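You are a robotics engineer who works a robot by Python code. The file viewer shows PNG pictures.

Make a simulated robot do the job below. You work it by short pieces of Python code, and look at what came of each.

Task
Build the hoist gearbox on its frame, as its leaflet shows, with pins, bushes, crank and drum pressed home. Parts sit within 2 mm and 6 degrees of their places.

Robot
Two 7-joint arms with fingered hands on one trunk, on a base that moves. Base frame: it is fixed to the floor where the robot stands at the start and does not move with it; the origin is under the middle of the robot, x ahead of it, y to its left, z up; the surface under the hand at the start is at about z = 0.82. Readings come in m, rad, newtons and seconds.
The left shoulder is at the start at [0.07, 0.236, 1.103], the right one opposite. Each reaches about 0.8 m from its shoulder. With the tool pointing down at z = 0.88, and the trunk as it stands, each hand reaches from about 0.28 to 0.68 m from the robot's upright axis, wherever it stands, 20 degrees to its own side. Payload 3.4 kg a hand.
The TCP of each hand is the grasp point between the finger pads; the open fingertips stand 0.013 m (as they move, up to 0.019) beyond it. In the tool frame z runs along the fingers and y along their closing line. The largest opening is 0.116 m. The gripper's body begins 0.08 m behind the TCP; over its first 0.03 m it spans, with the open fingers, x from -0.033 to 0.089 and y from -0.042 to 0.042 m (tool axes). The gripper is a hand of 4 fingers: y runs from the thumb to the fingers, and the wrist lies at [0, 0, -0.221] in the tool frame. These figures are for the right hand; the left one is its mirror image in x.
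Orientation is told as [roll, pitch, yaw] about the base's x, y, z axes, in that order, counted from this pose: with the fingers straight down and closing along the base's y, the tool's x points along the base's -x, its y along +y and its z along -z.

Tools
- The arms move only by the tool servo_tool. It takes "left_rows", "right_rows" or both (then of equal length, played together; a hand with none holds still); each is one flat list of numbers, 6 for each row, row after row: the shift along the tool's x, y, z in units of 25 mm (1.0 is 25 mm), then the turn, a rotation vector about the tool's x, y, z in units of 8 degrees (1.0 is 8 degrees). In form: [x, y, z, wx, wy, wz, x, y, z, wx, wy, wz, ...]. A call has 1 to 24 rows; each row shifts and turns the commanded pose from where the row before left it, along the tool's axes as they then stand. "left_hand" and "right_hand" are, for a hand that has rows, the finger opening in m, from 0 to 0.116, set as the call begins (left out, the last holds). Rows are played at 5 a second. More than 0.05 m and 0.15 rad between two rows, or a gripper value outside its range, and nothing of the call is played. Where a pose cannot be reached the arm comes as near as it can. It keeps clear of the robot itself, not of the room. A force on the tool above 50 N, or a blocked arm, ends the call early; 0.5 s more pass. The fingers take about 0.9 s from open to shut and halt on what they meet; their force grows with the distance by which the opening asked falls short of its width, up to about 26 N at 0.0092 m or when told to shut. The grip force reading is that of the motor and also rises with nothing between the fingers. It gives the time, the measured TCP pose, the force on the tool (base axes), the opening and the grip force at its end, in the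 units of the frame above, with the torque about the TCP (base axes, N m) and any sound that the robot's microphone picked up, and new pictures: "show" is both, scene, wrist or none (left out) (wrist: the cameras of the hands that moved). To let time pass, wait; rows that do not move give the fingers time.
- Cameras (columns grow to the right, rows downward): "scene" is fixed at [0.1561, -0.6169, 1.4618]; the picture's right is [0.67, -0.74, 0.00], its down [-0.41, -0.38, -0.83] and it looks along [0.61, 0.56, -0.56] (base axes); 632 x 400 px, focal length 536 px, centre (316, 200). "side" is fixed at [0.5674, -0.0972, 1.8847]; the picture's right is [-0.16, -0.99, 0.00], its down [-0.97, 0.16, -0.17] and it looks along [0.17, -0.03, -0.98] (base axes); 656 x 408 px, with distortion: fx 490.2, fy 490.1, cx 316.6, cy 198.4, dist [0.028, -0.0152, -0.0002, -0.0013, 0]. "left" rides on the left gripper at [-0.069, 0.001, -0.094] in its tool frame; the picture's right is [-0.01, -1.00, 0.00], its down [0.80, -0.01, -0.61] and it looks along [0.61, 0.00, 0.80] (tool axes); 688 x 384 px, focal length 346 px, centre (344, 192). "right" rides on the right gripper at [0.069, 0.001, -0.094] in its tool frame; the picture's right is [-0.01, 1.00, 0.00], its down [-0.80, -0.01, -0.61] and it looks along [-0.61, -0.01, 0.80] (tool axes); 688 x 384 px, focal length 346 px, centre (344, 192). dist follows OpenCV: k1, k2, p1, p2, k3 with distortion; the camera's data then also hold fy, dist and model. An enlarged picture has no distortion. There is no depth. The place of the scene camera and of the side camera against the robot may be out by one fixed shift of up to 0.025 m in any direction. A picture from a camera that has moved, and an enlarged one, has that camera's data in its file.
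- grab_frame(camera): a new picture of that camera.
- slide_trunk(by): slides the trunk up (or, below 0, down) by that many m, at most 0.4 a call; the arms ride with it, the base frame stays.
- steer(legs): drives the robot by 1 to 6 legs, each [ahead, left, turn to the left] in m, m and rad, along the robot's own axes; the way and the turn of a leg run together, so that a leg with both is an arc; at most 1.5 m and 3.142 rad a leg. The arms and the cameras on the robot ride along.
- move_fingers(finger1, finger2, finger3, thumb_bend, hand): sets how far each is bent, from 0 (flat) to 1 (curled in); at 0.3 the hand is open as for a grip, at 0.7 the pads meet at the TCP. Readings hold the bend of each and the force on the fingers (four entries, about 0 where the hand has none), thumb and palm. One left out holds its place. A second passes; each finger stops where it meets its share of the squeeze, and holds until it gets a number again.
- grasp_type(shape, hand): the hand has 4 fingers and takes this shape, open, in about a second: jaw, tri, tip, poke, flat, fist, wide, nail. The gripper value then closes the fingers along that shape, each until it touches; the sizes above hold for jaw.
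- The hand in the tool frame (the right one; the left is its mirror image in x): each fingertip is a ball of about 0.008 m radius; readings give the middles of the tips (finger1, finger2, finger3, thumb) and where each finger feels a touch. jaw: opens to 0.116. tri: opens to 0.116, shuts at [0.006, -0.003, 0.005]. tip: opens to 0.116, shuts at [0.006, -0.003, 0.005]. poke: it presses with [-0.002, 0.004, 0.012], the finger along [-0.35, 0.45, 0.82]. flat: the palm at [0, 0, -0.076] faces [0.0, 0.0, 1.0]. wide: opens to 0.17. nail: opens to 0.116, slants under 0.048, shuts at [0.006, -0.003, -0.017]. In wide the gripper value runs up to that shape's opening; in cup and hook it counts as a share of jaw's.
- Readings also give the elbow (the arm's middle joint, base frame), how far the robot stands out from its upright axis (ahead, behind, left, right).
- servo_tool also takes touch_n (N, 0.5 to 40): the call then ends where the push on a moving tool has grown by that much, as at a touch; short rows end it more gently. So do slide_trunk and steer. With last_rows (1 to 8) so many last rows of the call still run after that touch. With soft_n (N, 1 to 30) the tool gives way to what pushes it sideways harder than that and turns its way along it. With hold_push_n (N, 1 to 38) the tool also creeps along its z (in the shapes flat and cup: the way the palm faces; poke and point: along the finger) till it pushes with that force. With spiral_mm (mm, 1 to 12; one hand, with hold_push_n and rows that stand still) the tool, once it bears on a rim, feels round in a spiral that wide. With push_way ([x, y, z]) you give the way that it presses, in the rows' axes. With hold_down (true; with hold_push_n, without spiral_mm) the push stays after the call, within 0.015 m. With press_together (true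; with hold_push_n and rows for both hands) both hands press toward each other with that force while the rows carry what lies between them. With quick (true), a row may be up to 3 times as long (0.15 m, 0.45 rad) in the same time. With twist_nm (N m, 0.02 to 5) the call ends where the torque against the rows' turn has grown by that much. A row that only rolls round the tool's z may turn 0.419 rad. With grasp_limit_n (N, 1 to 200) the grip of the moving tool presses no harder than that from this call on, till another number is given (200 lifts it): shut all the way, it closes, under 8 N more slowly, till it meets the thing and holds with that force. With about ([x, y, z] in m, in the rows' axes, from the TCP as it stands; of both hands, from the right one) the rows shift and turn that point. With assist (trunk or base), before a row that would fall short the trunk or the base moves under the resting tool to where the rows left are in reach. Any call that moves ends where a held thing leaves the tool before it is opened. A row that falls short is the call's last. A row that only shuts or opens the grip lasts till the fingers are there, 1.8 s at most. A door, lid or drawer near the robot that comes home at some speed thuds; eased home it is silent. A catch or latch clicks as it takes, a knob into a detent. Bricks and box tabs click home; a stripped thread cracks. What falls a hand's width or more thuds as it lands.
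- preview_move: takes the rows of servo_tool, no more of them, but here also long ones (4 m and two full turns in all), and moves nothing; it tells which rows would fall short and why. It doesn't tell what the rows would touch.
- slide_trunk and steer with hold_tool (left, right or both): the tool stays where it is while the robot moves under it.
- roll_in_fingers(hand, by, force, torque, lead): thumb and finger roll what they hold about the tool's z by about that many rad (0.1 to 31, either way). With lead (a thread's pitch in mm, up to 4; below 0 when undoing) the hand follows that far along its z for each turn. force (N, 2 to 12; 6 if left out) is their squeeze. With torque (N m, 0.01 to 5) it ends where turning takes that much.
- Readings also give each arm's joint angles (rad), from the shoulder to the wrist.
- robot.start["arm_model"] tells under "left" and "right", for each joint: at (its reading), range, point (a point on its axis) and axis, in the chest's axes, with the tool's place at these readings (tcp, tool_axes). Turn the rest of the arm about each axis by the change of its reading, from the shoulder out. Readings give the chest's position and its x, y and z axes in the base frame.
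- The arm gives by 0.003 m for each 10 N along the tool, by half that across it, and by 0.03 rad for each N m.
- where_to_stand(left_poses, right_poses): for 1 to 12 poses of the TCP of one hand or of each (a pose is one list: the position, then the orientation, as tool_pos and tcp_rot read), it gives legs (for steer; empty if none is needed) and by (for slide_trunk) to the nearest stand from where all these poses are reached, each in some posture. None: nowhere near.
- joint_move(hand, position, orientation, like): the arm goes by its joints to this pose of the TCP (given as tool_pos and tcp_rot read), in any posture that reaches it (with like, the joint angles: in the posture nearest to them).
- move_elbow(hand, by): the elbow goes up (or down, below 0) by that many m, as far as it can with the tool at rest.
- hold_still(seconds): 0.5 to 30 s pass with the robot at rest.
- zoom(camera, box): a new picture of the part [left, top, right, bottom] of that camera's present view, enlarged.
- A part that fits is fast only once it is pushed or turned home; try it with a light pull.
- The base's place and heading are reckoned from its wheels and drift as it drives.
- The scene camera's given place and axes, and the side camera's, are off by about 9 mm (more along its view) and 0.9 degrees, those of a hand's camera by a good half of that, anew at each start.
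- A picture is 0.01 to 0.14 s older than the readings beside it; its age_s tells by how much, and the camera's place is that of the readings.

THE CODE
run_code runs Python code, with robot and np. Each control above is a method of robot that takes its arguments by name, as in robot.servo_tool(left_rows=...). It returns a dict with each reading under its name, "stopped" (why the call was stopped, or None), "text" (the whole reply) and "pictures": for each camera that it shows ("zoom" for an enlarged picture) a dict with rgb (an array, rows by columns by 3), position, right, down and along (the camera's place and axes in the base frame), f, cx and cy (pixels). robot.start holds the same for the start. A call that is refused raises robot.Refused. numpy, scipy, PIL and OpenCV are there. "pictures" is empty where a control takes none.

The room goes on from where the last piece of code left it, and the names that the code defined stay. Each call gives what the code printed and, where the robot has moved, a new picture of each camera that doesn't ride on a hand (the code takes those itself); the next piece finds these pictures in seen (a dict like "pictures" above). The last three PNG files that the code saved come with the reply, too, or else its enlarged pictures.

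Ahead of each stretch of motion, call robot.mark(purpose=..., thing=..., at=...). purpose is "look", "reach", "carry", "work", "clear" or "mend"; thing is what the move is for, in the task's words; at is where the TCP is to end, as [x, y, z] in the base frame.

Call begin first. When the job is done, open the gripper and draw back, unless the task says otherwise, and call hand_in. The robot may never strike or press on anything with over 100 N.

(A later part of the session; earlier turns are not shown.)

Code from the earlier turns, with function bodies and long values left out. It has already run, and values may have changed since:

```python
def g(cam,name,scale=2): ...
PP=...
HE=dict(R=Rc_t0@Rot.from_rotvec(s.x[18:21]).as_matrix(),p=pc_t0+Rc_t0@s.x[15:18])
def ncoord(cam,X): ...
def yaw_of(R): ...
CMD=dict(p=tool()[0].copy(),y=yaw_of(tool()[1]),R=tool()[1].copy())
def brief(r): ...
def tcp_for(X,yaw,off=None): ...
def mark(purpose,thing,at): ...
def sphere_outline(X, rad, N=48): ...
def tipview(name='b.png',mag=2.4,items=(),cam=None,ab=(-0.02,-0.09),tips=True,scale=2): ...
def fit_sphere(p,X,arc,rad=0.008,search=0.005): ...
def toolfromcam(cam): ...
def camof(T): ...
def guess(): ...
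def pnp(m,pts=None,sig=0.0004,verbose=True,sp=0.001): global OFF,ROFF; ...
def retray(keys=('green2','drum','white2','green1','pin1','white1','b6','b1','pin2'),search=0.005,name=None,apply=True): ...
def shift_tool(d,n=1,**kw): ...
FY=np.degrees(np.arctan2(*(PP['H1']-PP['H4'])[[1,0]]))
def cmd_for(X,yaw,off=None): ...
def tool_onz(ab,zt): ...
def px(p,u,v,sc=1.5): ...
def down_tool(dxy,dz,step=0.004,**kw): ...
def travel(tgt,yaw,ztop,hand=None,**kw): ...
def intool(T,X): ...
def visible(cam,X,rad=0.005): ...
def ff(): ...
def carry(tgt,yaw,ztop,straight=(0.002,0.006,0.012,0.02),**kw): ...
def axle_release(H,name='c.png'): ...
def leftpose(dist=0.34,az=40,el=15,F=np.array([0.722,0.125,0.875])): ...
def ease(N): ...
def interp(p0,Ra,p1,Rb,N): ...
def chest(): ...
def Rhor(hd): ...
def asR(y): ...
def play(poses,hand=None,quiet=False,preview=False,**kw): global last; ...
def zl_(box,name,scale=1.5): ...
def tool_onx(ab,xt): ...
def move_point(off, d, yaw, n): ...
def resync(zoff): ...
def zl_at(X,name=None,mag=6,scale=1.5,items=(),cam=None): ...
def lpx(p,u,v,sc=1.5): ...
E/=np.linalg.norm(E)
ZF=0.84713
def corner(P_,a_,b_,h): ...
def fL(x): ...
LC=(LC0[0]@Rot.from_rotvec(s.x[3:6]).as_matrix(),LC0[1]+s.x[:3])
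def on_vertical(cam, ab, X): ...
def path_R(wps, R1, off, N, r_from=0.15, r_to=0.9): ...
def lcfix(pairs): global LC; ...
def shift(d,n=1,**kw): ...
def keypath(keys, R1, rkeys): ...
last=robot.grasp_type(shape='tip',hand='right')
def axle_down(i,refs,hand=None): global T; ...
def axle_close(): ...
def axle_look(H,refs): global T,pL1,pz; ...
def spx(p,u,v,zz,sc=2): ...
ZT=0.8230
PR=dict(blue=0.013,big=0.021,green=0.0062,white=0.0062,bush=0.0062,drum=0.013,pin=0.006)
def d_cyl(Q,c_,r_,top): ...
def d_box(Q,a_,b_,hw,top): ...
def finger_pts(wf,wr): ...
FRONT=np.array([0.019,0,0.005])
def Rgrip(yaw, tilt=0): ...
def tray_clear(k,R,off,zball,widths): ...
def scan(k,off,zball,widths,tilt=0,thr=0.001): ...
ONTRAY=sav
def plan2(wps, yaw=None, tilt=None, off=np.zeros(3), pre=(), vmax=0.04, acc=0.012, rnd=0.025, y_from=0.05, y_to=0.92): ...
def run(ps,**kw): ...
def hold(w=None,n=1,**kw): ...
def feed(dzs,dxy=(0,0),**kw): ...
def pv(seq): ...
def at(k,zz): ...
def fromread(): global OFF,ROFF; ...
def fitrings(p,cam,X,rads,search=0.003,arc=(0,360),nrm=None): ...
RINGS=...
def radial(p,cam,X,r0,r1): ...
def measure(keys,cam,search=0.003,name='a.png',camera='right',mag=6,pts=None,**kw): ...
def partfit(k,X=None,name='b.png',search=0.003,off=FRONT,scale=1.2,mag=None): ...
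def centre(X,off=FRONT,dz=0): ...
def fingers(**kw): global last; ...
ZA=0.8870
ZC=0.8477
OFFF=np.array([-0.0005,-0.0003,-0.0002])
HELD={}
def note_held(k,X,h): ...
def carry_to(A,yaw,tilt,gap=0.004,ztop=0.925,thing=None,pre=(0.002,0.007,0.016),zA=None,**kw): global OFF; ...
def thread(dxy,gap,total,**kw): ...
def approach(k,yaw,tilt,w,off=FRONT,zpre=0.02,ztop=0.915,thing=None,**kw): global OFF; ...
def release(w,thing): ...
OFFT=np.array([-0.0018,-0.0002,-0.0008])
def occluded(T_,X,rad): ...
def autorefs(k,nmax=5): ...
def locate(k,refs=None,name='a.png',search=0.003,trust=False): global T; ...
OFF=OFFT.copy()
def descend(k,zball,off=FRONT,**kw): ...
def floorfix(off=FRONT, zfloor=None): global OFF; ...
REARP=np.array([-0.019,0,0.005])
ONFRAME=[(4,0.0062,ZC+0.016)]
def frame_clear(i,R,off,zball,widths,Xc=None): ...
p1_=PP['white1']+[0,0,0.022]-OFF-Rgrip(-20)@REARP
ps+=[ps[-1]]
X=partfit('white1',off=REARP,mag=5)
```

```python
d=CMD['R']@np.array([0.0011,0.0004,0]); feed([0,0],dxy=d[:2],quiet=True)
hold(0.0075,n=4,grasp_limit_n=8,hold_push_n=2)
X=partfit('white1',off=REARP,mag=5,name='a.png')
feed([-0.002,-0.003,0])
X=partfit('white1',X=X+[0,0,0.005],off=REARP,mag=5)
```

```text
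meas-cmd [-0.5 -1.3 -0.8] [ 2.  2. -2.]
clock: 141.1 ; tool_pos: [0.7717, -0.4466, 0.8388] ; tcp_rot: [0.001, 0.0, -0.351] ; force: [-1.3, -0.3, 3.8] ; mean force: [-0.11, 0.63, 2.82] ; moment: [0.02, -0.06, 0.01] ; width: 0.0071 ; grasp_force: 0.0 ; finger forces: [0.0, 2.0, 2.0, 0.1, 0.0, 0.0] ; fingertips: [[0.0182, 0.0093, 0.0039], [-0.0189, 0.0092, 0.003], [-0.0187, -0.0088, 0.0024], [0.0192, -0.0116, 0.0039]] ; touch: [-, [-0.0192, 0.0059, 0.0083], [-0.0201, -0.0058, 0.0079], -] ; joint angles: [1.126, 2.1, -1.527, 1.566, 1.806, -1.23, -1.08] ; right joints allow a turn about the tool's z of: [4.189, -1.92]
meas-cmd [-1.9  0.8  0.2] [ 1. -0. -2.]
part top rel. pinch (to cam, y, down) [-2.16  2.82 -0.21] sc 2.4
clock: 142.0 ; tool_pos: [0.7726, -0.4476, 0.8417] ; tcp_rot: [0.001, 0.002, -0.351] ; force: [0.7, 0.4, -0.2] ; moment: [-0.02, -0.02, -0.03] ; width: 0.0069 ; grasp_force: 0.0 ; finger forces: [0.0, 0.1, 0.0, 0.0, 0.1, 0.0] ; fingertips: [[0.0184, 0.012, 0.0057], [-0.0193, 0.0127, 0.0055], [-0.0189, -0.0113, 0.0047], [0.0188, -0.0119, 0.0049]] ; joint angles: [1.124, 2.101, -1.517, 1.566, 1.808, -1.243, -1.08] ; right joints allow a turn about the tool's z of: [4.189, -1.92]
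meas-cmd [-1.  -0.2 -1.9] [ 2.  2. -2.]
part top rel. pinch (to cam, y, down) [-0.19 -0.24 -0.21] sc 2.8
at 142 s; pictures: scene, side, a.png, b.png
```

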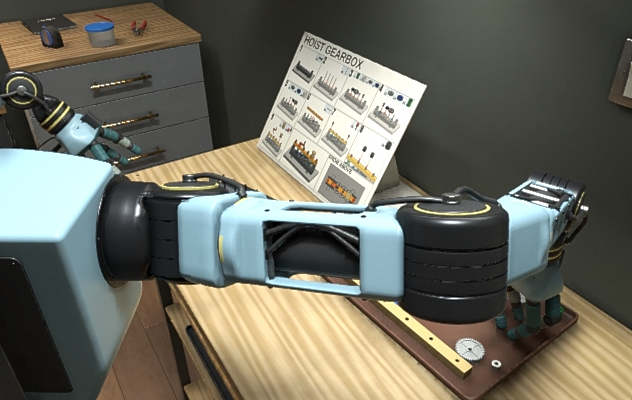

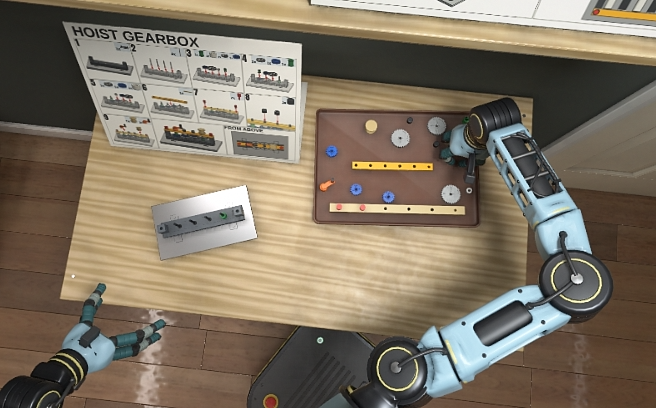

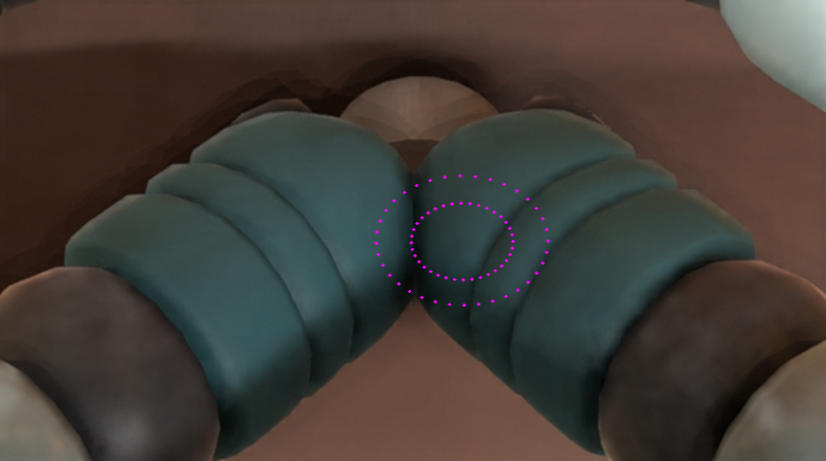

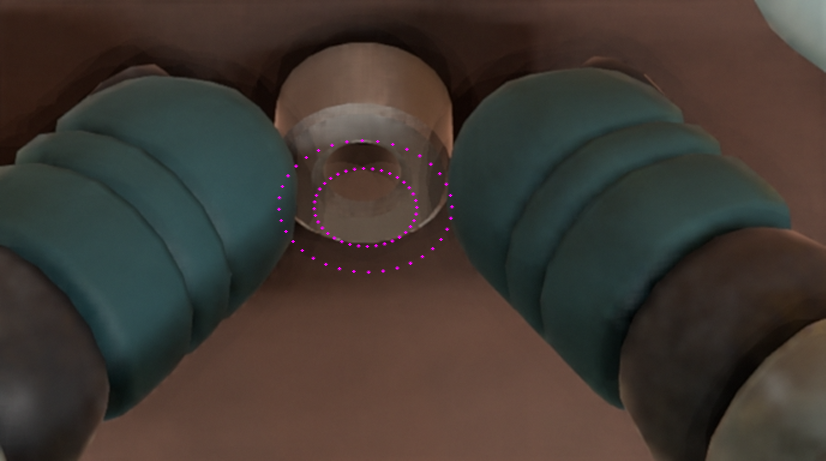

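```python
NF=np.array([0.019,0,-0.017]); NR=np.array([-0.019,0,-0.017]); NM=np.array([0,0,-0.017])
feed([-0.005,-0.010,-0.006],hand=0.012,quiet=True)
last=robot.grasp_type(shape='nail',hand='right')
hold(0.019,n=2,quiet=True); fromread()
locate('white1',name=None)
descend('white1',0.8311+0.0040,off=NR)
X=partfit('white1',off=NR,mag=4.5)
```

```text
meas-cmd [-2.6 -0.6 -2. ] [ 2.  2. -2.]
meas-cmd [-2.6 -0.7 -2. ] [ 2.  3. -2.]
white1 [ 1.94 -0.12] sc 4.2 | green2 [0.92 0.65] sc 4.7 | b5 [-0.14 -0.21] sc 6.3 | big1 [-1.6  -0.76] sc 3.5 | 
pnp corr [-0.24 -0.04  0.21  0.47  0.23 -0.86] OFF [-2.69 -0.49 -1.94] res [-1.6 -1.2  0.8  0.7]
['green2', 'b5'] white1 moved [ 1.79 -0.38  0.  ]
move [  2.55  -1.09 -44.48]
clock: 149.0 ; tool_pos: [0.7742, -0.4496, 0.8182] ; tcp_rot: [0.001, 0.004, -0.351] ; force: [0.3, 0.1, -0.8] ; moment: [0.0, 0.0, 0.02] ; width: 0.019 ; grasp_force: 0.1 ; finger forces: [0.0, 0.1, 0.0, 0.1, 0.1, 0.1] ; fingertips: [[0.0187, 0.0172, -0.0188], [-0.0196, 0.0178, -0.0182], [-0.0192, -0.018, -0.0175], [0.0189, -0.0174, -0.0165]] ; joint angles: [1.119, 2.065, -1.578, 1.536, 1.815, -1.176, -1.091] ; right joints allow a turn about the tool's z of: [4.189, -1.92]
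meas-cmd [-1.9 -1.1 -1.9] [ 2.  3. -2.]
part top rel. pinch (to cam, y, down) [-0.06  0.22  4.  ] sc 4.1
at 149 s; pictures: scene, side, b.png
```

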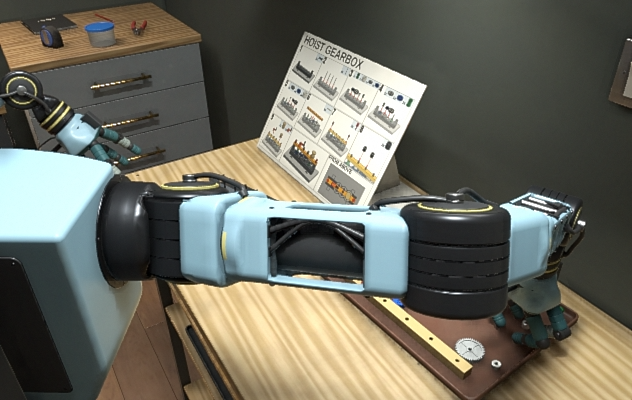

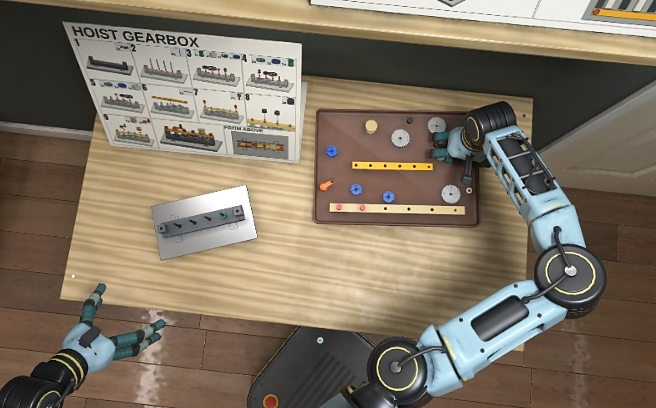

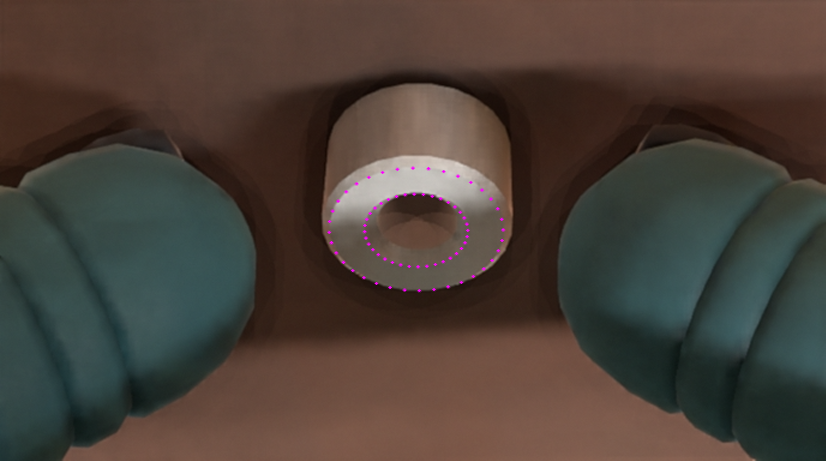

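```python
hold(0.0,n=4,grasp_limit_n=10)
tipview('a.png',tips=False,ab=(-0.02,0.09),mag=4.5,scale=1.2)
```

```text
clock: 151.0 ; tool_pos: [0.7735, -0.4493, 0.8201] ; tcp_rot: [0.001, 0.0, -0.351] ; force: [0.1, 0.3, 4.4] ; mean force: [0.13, -0.07, 1.77] ; moment: [-0.07, -0.05, 0.01] ; width: 0.0 ; grasp_force: 9.7 ; finger forces: [0.0, 8.7, 8.7, 0.0, 0.0, 0.1] ; fingertips: [[0.0193, 0.0059, -0.0192], [-0.0184, 0.0088, -0.0187], [-0.0192, -0.0098, -0.0177], [0.019, -0.0049, -0.0192]] ; touch: [-, [-0.0187, 0.0061, -0.0113], [-0.0192, -0.006, -0.0107], -] ; joint angles: [1.119, 2.066, -1.576, 1.538, 1.815, -1.176, -1.089] ; right joints allow a turn about the tool's z of: [4.189, -1.92]
meas-cmd [-2.6 -0.8 -0. ] [ 1. -0. -2.]
at 151 s; pictures: scene, side, a.png
```

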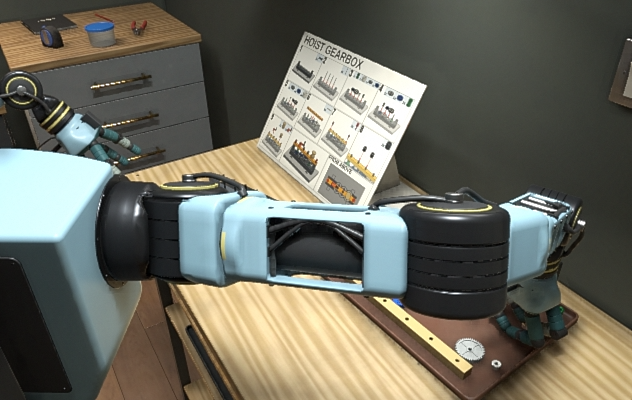

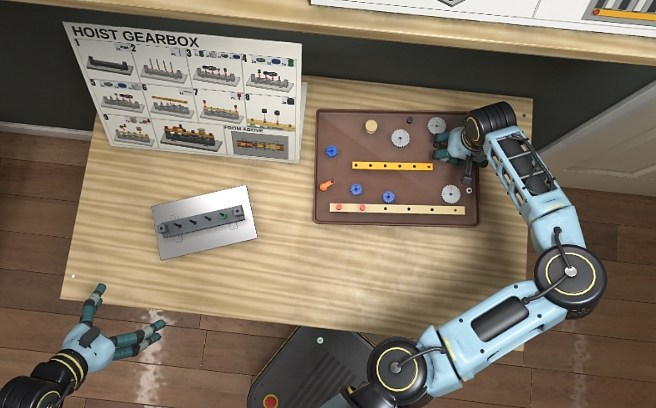

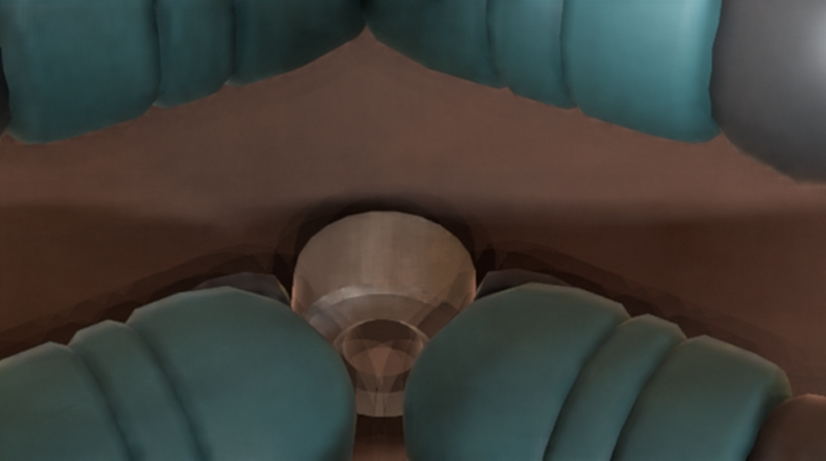

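```python
feed([-0.002,-0.003,-0.005,-0.006])
pz=tipview('a.png',tips=False,ab=(-0.02,0.09),mag=4.5,scale=1.2)
```

```text
clock: 152.4 ; tool_pos: [0.7741, -0.4491, 0.8334] ; tcp_rot: [0.001, 0.004, -0.351] ; force: [-0.1, 0.4, -0.3] ; moment: [0.0, -0.01, 0.0] ; width: 0.0 ; grasp_force: 10.3 ; finger forces: [0.0, 7.3, 7.6, 0.0, 0.0, 0.1] ; fingertips: [[0.0193, 0.0059, -0.0192], [-0.0184, 0.0088, -0.0187], [-0.0188, -0.0093, -0.0183], [0.019, -0.0049, -0.0192]] ; touch: [-, [-0.0184, 0.0056, -0.0101], [-0.0192, -0.0061, -0.0098], -] ; joint angles: [1.115, 2.084, -1.532, 1.548, 1.815, -1.22, -1.087] ; right joints allow a turn about the tool's z of: [4.189, -1.92]
meas-cmd [-2.  -0.6 -2.7] [ 2.  3. -2.]
at 152 s; pictures: scene, side, a.png
```

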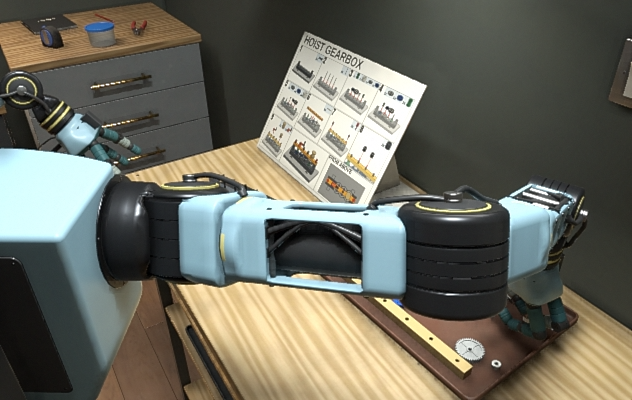

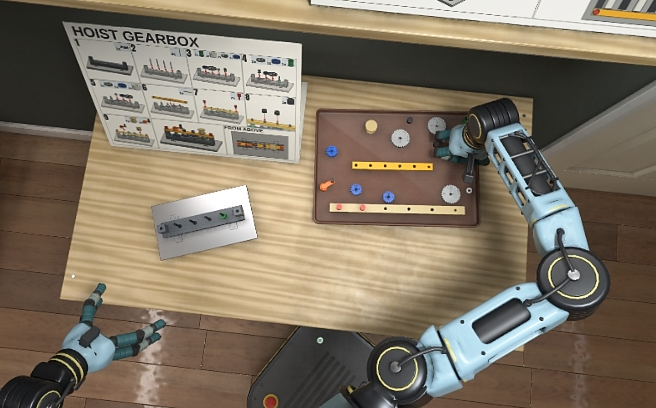

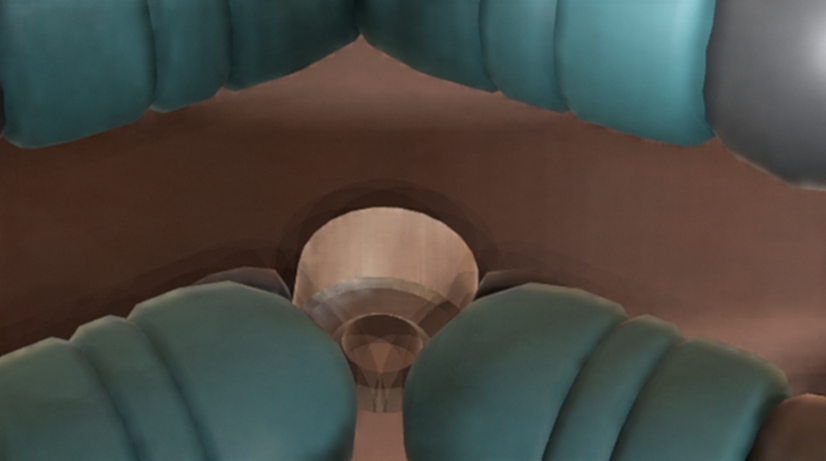

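```python
import inspect
names=['guess','tool','fromread','camof','intool','px','lpx','zoom_at','tipview','zl_at','lcfix','on_vertical','draw','g','z','measure','pnp','autorefs','locate','partfit','Rgrip','Ryaw','plan2','run','hold','feed','centre','descend','floorfix','fingers','approach','release','note_held','carry_to','thread','mark','at','tray_clear','frame_clear','finger_pts','pv','brief','ff']
names=['guess','tool','fromread','camof','intool','px','lpx','zoom_at','tipview','zl_at','lcfix','on_vertical','draw','g','z']
names=['measure','pnp','autorefs','locate','partfit','Rgrip','Ryaw','play','rows_from','occluded']
np.set_printoptions(suppress=True,linewidth=160)
for k,v in PP.items(): print(k,np.round(v,4), RINGS.get(k))
print(OFFF,OFFT,ONTRAY,ONFRAME,PR)
print(last['text'])
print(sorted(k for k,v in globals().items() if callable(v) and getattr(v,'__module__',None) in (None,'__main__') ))
```

```text
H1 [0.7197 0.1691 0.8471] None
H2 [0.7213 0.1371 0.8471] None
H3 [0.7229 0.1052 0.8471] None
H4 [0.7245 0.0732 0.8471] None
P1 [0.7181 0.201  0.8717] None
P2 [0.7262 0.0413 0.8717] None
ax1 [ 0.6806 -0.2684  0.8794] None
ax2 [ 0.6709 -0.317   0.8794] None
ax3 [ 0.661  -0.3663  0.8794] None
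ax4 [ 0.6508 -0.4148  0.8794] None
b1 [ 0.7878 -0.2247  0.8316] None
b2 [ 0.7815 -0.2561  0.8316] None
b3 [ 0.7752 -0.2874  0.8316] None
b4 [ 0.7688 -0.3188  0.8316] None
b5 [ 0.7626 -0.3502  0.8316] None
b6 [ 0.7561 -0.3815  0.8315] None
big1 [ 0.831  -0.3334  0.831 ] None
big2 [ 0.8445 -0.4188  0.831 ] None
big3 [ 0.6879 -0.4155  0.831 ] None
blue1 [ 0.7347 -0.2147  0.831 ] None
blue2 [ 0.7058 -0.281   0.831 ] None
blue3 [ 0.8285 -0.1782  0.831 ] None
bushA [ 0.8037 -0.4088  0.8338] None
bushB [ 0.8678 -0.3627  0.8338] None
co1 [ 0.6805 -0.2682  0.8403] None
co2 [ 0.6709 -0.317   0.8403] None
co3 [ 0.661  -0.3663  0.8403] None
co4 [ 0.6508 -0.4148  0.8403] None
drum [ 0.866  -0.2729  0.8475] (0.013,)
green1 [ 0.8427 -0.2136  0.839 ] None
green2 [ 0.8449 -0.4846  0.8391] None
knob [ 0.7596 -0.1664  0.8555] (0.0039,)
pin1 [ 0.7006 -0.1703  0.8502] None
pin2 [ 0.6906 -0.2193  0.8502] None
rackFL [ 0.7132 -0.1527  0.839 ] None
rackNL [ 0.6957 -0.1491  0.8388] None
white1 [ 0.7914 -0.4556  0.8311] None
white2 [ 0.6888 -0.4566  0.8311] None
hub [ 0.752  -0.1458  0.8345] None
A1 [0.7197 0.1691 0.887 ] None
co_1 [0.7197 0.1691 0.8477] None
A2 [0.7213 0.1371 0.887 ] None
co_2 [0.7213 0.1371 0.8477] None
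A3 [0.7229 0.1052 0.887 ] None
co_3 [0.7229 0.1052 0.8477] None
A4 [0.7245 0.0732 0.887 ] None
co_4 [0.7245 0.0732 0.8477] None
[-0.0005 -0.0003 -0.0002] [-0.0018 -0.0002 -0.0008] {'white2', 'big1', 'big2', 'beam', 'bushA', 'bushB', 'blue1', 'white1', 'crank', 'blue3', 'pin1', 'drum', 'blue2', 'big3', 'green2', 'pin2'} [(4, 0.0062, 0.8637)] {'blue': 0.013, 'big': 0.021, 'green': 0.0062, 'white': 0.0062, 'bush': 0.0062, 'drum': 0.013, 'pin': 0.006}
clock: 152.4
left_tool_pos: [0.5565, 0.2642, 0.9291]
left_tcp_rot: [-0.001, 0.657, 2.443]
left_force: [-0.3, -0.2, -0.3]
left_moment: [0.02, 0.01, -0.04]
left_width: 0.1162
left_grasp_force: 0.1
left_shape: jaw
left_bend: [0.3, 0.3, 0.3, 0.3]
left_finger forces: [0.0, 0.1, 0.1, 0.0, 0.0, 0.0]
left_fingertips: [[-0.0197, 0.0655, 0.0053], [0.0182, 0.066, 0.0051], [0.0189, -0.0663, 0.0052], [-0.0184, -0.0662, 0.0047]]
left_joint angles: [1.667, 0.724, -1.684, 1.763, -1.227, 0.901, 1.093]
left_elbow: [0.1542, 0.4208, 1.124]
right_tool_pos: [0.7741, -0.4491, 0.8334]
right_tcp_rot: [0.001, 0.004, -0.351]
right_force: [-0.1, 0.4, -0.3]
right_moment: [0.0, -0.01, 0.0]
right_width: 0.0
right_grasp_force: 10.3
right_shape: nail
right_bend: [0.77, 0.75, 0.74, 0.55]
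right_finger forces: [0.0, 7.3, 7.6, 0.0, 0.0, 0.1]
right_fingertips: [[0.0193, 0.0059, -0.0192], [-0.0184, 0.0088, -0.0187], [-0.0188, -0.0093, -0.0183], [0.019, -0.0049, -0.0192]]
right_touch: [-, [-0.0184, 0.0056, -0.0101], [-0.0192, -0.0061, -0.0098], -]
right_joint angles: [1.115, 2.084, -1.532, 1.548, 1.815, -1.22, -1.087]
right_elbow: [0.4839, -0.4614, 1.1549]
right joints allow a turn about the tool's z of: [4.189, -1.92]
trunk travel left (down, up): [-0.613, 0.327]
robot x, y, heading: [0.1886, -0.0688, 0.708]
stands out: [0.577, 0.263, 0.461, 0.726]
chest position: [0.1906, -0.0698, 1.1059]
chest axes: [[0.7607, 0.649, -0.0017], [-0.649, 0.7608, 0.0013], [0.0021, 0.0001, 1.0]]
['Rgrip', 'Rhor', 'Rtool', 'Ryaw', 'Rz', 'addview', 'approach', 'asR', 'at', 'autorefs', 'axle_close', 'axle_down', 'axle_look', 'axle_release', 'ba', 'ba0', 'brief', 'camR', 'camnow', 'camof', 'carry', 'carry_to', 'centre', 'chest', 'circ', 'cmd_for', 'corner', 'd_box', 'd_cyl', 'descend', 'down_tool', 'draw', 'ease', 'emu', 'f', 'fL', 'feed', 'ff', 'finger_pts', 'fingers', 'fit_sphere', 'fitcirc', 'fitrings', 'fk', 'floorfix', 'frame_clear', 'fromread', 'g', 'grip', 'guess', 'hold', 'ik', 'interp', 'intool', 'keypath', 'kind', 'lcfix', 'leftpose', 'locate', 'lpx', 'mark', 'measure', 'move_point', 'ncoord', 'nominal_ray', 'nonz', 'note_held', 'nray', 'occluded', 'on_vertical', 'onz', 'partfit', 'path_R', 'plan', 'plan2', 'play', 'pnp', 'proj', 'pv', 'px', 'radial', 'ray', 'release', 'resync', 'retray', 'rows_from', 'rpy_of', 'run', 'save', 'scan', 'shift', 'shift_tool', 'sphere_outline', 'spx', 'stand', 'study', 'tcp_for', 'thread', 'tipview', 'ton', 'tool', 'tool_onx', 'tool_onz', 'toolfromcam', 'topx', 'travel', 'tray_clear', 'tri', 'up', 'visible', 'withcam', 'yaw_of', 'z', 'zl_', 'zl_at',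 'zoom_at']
at 152 s; pictures: none, as the robot has not moved
```

```python
g('scene','a.png',2); g('left','b.png',2); tipview('c.png',mag=1.6,ab=(0,-0.1),cam=camof(guess()))
print(HE, LC)
```

```text
{'R': array([[-0.01415171, -0.79883789, -0.60137988],
       [ 0.99989964, -0.01170007, -0.00798802],
       [-0.00065506, -0.60143257,  0.79892329]]), 'p': array([ 0.06959868,  0.00545419, -0.09795983])} (array([[ 0.62469433,  0.20451885,  0.75361066],
       [ 0.78086066, -0.15905053, -0.60411883],
       [-0.00369151,  0.96585453, -0.25905869]]), array([0.46639465, 0.3436444 , 0.96357187]))
at 152 s; pictures: a.png, b.png, c.png
```

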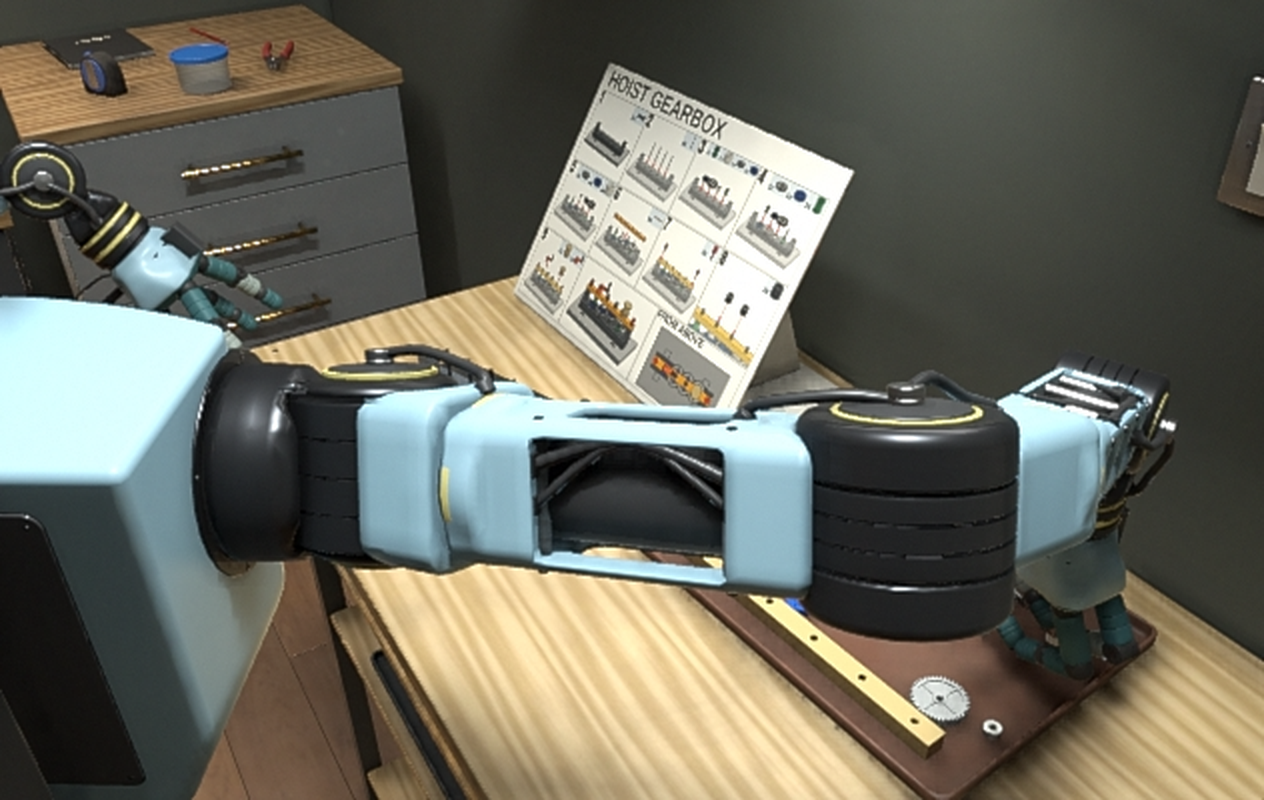

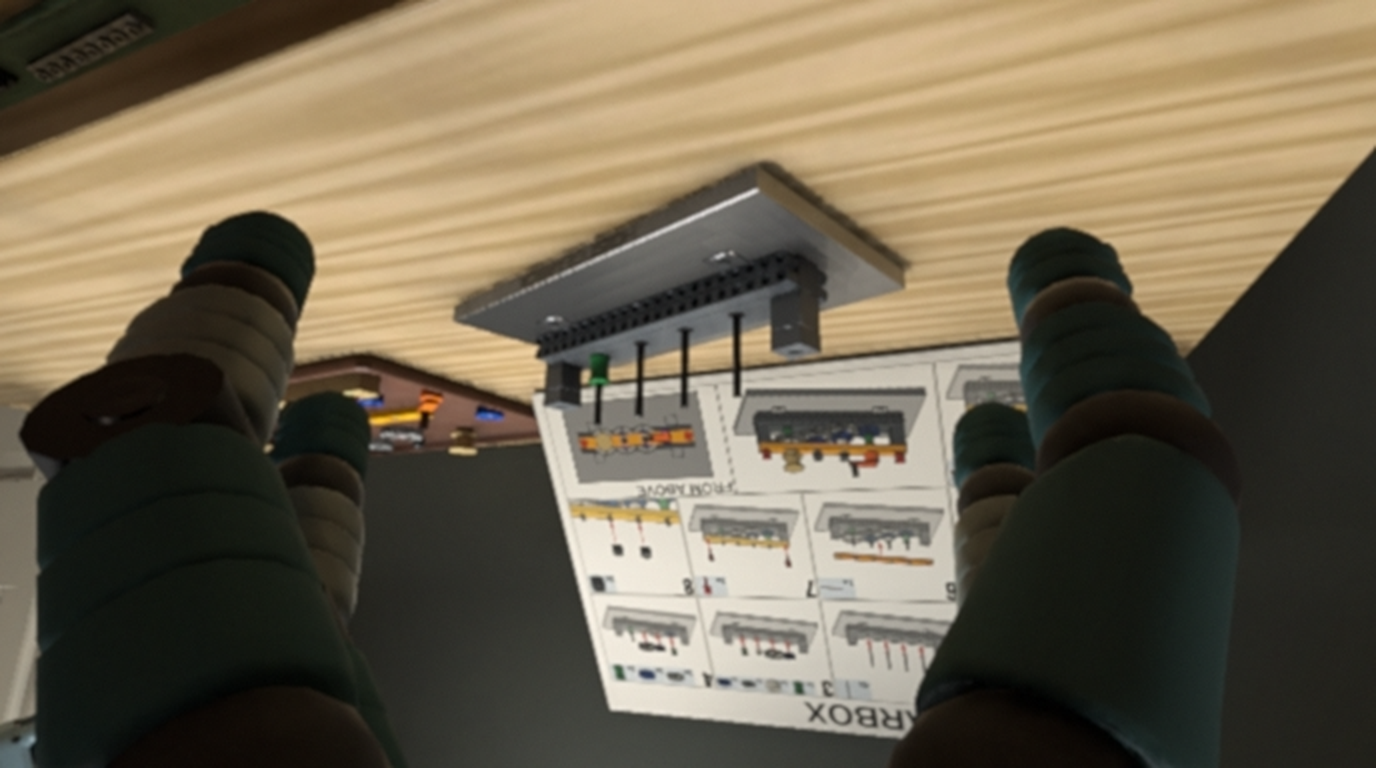

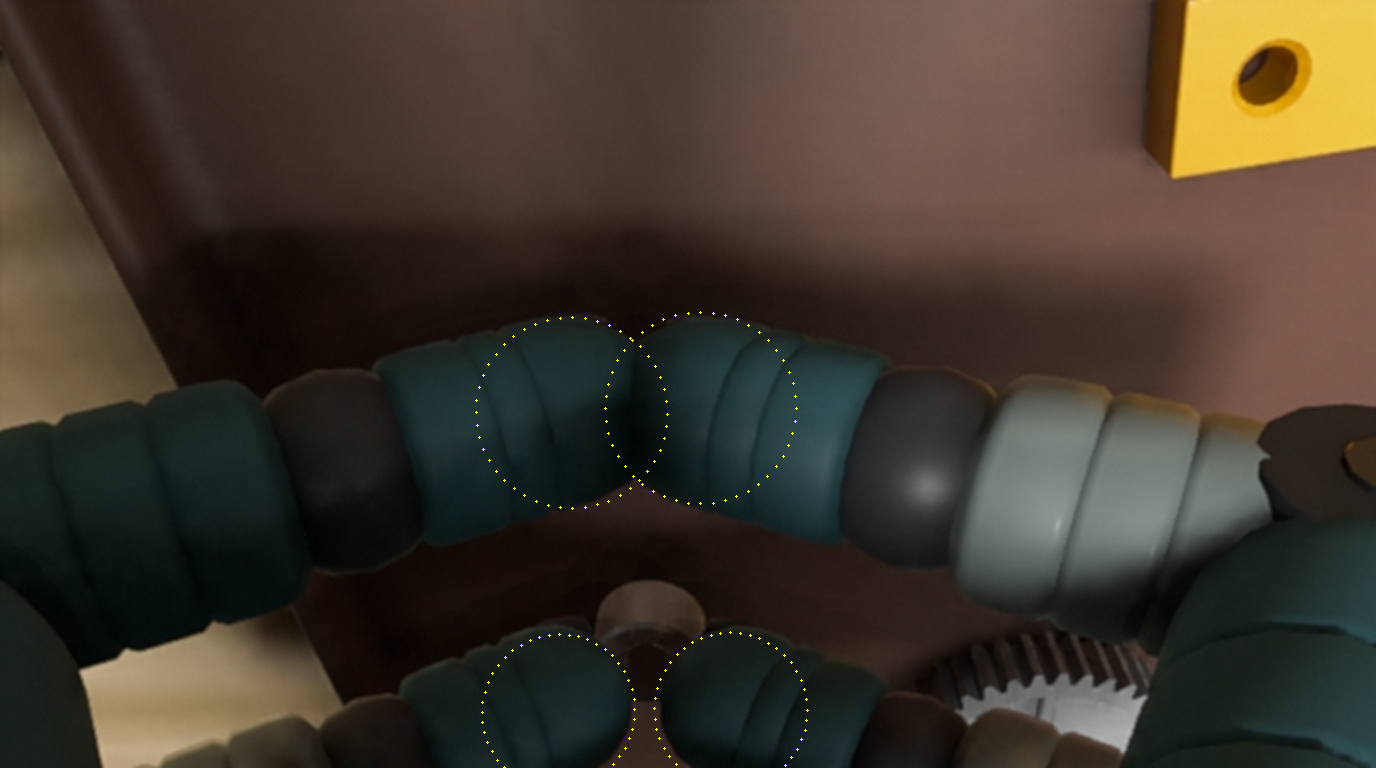

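```python
def carry_to(A,yaw,tilt=0,gap=0.004,ztop=0.925,thing=None,pre=(0.004,0.012),zA=None,tail=(0.006,0.004,0.002,0.001,0),via=(),**kw):
    global OFF
    off=HELD['top']; X=at(A,(zA or ZA)+gap+HELD['h'])-OFFF; X0=CMD['p']+CMD['R']@off; s=sum(tail)
    mark('carry',thing or HELD['k'],X-Rgrip(yaw,tilt)@off+OFFF-[0,0,0.01])
    zt=max(ztop,X[2]+s+0.012)
    ps=plan2([[X0[0],X0[1],zt]]+[[v[0],v[1],zt] for v in via]+[[X[0],X[1],zt],X+[0,0,s]],yaw,tilt,off,pre=pre,y_to=kw.pop('y_to',0.88),acc=kw.pop('acc',0.008),vmax=kw.pop('vmax',0.04),**kw)
    q,R,y,t_=ps[-1]; ps+=[(q-[0,0,d],R,y,t_) for d in np.cumsum(tail)]
    print(len(ps),'rows'); OFF=OFFF.copy(); run(ps); fromread(); print('OFF',(OFF*1e3).round(2))
ONTRAY.discard('white1')
HELD.update(k='white1',top=np.array([-0.0188,-0.0003,-0.0115]),h=0.008)
OFFF=np.array([-0.0003,-0.0002,-0.0017])
carry_to('A3',35,gap=0.005,thing='white spacer',pre=(0.004,))
T_=guess(); Xt=T_[0]+T_[1]@HELD['top']; print(Xt-PP['A3'])
its=[(Xt,0.0062,(255,0,255)),(Xt-[0,0,0.008],0.0062,(255,0,255)),(PP['A3'],0.0024,(0,255,255))]
pl=zl_at(PP['A3']+[0,0,0.004],'a.png',6,2,its)
pr=tipview('b.png',mag=4,items=its+[(PP['A3']-[0,0,0.01],0.0024,(0,255,255))],cam=camof(T_),ab=ncoord(camof(T_),PP['A3'])[0],tips=False)
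```

```text
26 rows
clock: 158.5 ; tool_pos: [0.7059, 0.0933, 0.8896] ; tcp_rot: [0.0, -0.002, 0.607] ; force: [0.5, 0.0, 0.1] ; moment: [-0.01, -0.02, 0.01] ; width: 0.0 ; grasp_force: 10.0 ; finger forces: [0.0, 6.6, 6.6, 0.1, 0.0, 0.0] ; fingertips: [[0.0193, 0.0059, -0.0192], [-0.0184, 0.0088, -0.0187], [-0.0188, -0.0093, -0.0183], [0.019, -0.0049, -0.0192]] ; touch: [-, [-0.0202, 0.0058, -0.0104], [-0.0206, -0.0061, -0.0095], -] ; joint angles: [1.274, 0.791, -1.169, 1.681, 1.379, -1.773, -0.644] ; right joints allow a turn about the tool's z of: [3.665, -2.269]
meas-cmd [-1.7 -1.5 -0.6] [ 1. -2. -4.]
OFF [-1.   -0.76 -0.97]
[-0.0006769  -0.00063676  0.01377091]
at 159 s; pictures: scene, side, a.png, b.png
```

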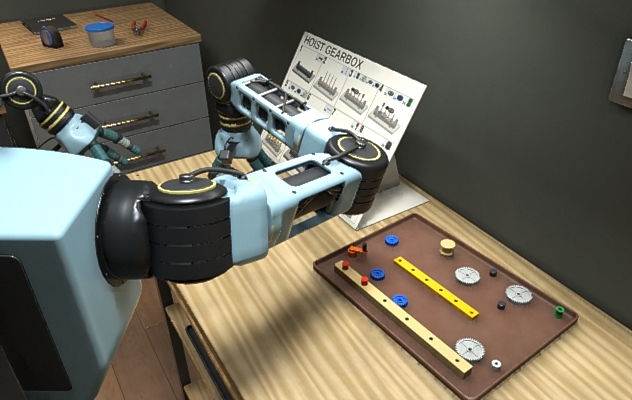

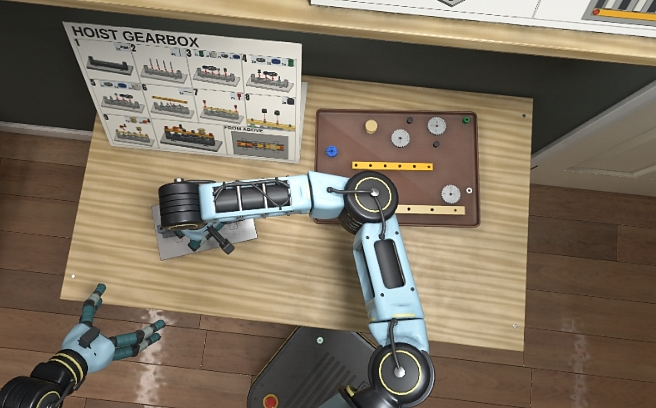

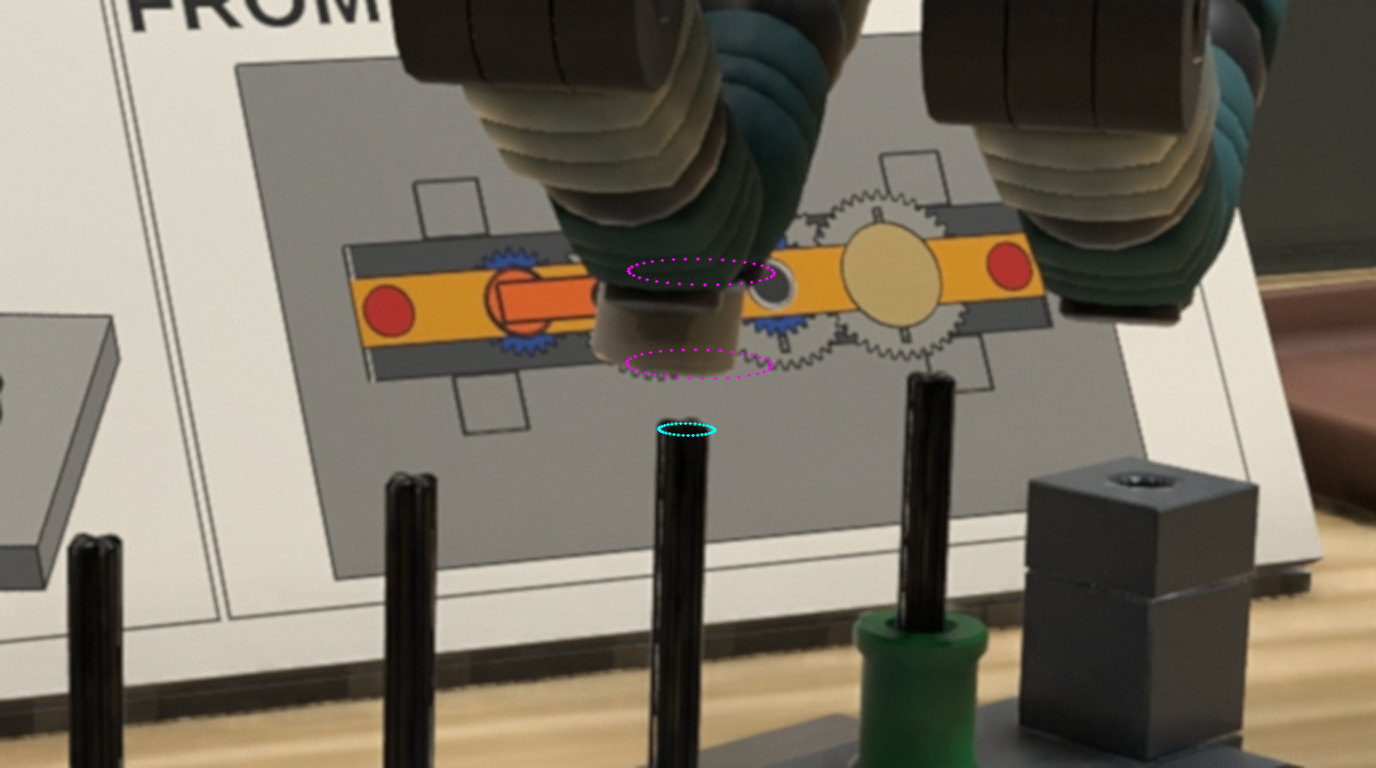

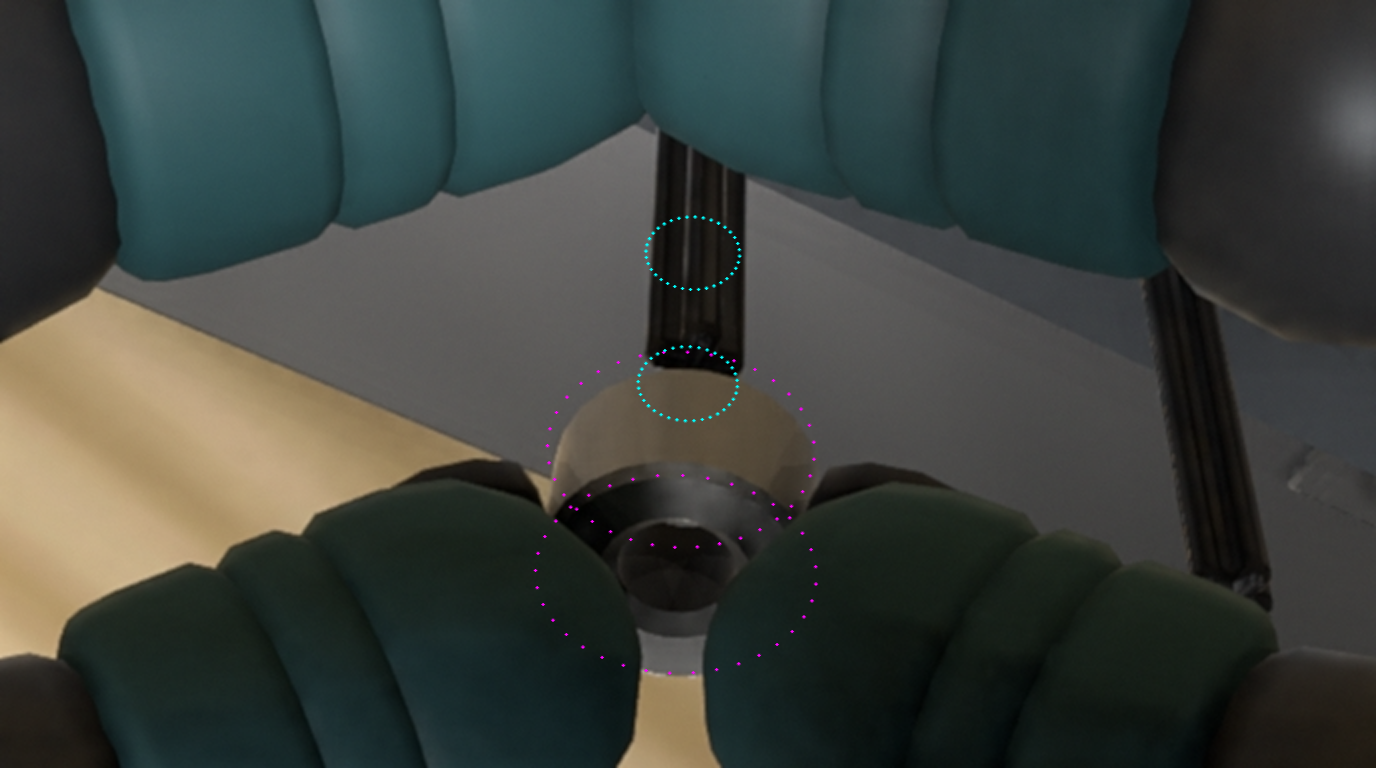

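```python
def solve2(dl,dr,A):
    v=(PP[A]-LC[1])[:2]; v/=np.linalg.norm(v); u1=np.array([v[1],-v[0]]); u2=CMD['R'][:2,1]/np.linalg.norm(CMD['R'][:2,1])
    d=np.linalg.solve(np.array([u1,u2]),np.array([dl,dr])*1e-3); print('dxy',(d*1e3).round(2)); return d
def look2(A,zl=0.004,magr=4,its=(),zr=0.0):
    T_=guess(); its=list(its)
    look2.l=zl_at(PP[A]+[0,0,zl],'a.png',6,2,its)
    look2.r=tipview('b.png',mag=magr,items=its,cam=camof(T_),ab=ncoord(camof(T_),PP[A]+[0,0,zr])[0],tips=False)
d=solve2(1.55,0.36,'A3')
feed([0.0021,0.0021]+[0.0008]*5+[0.0015,0.0015,0.0008],dxy=d,touch_n=3)
look2('A3')
```

```text
dxy [-1.57 -0.66]
clock: 161.0 ; tool_pos: [0.705, 0.0946, 0.8771] ; tcp_rot: [0.0, -0.002, 0.607] ; force: [-0.1, -0.3, 0.6] ; moment: [0.02, -0.01, 0.01] ; width: 0.0 ; grasp_force: 10.3 ; finger forces: [0.0, 6.7, 6.7, 0.1, 0.0, 0.1] ; fingertips: [[0.0193, 0.0059, -0.0192], [-0.0184, 0.0088, -0.0187], [-0.0188, -0.0093, -0.0183], [0.019, -0.0049, -0.0192]] ; touch: [-, [-0.0202, 0.0065, -0.0101], [-0.0207, -0.0058, -0.01], -] ; joint angles: [1.251, 0.796, -1.178, 1.686, 1.363, -1.751, -0.644] ; right joints allow a turn about the tool's z of: [3.665, -2.269]
meas-cmd [-1.1  0.4 -1.1] [ 1. -2. -4.]
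at 162 s; pictures: scene, side, a.png, b.png
```

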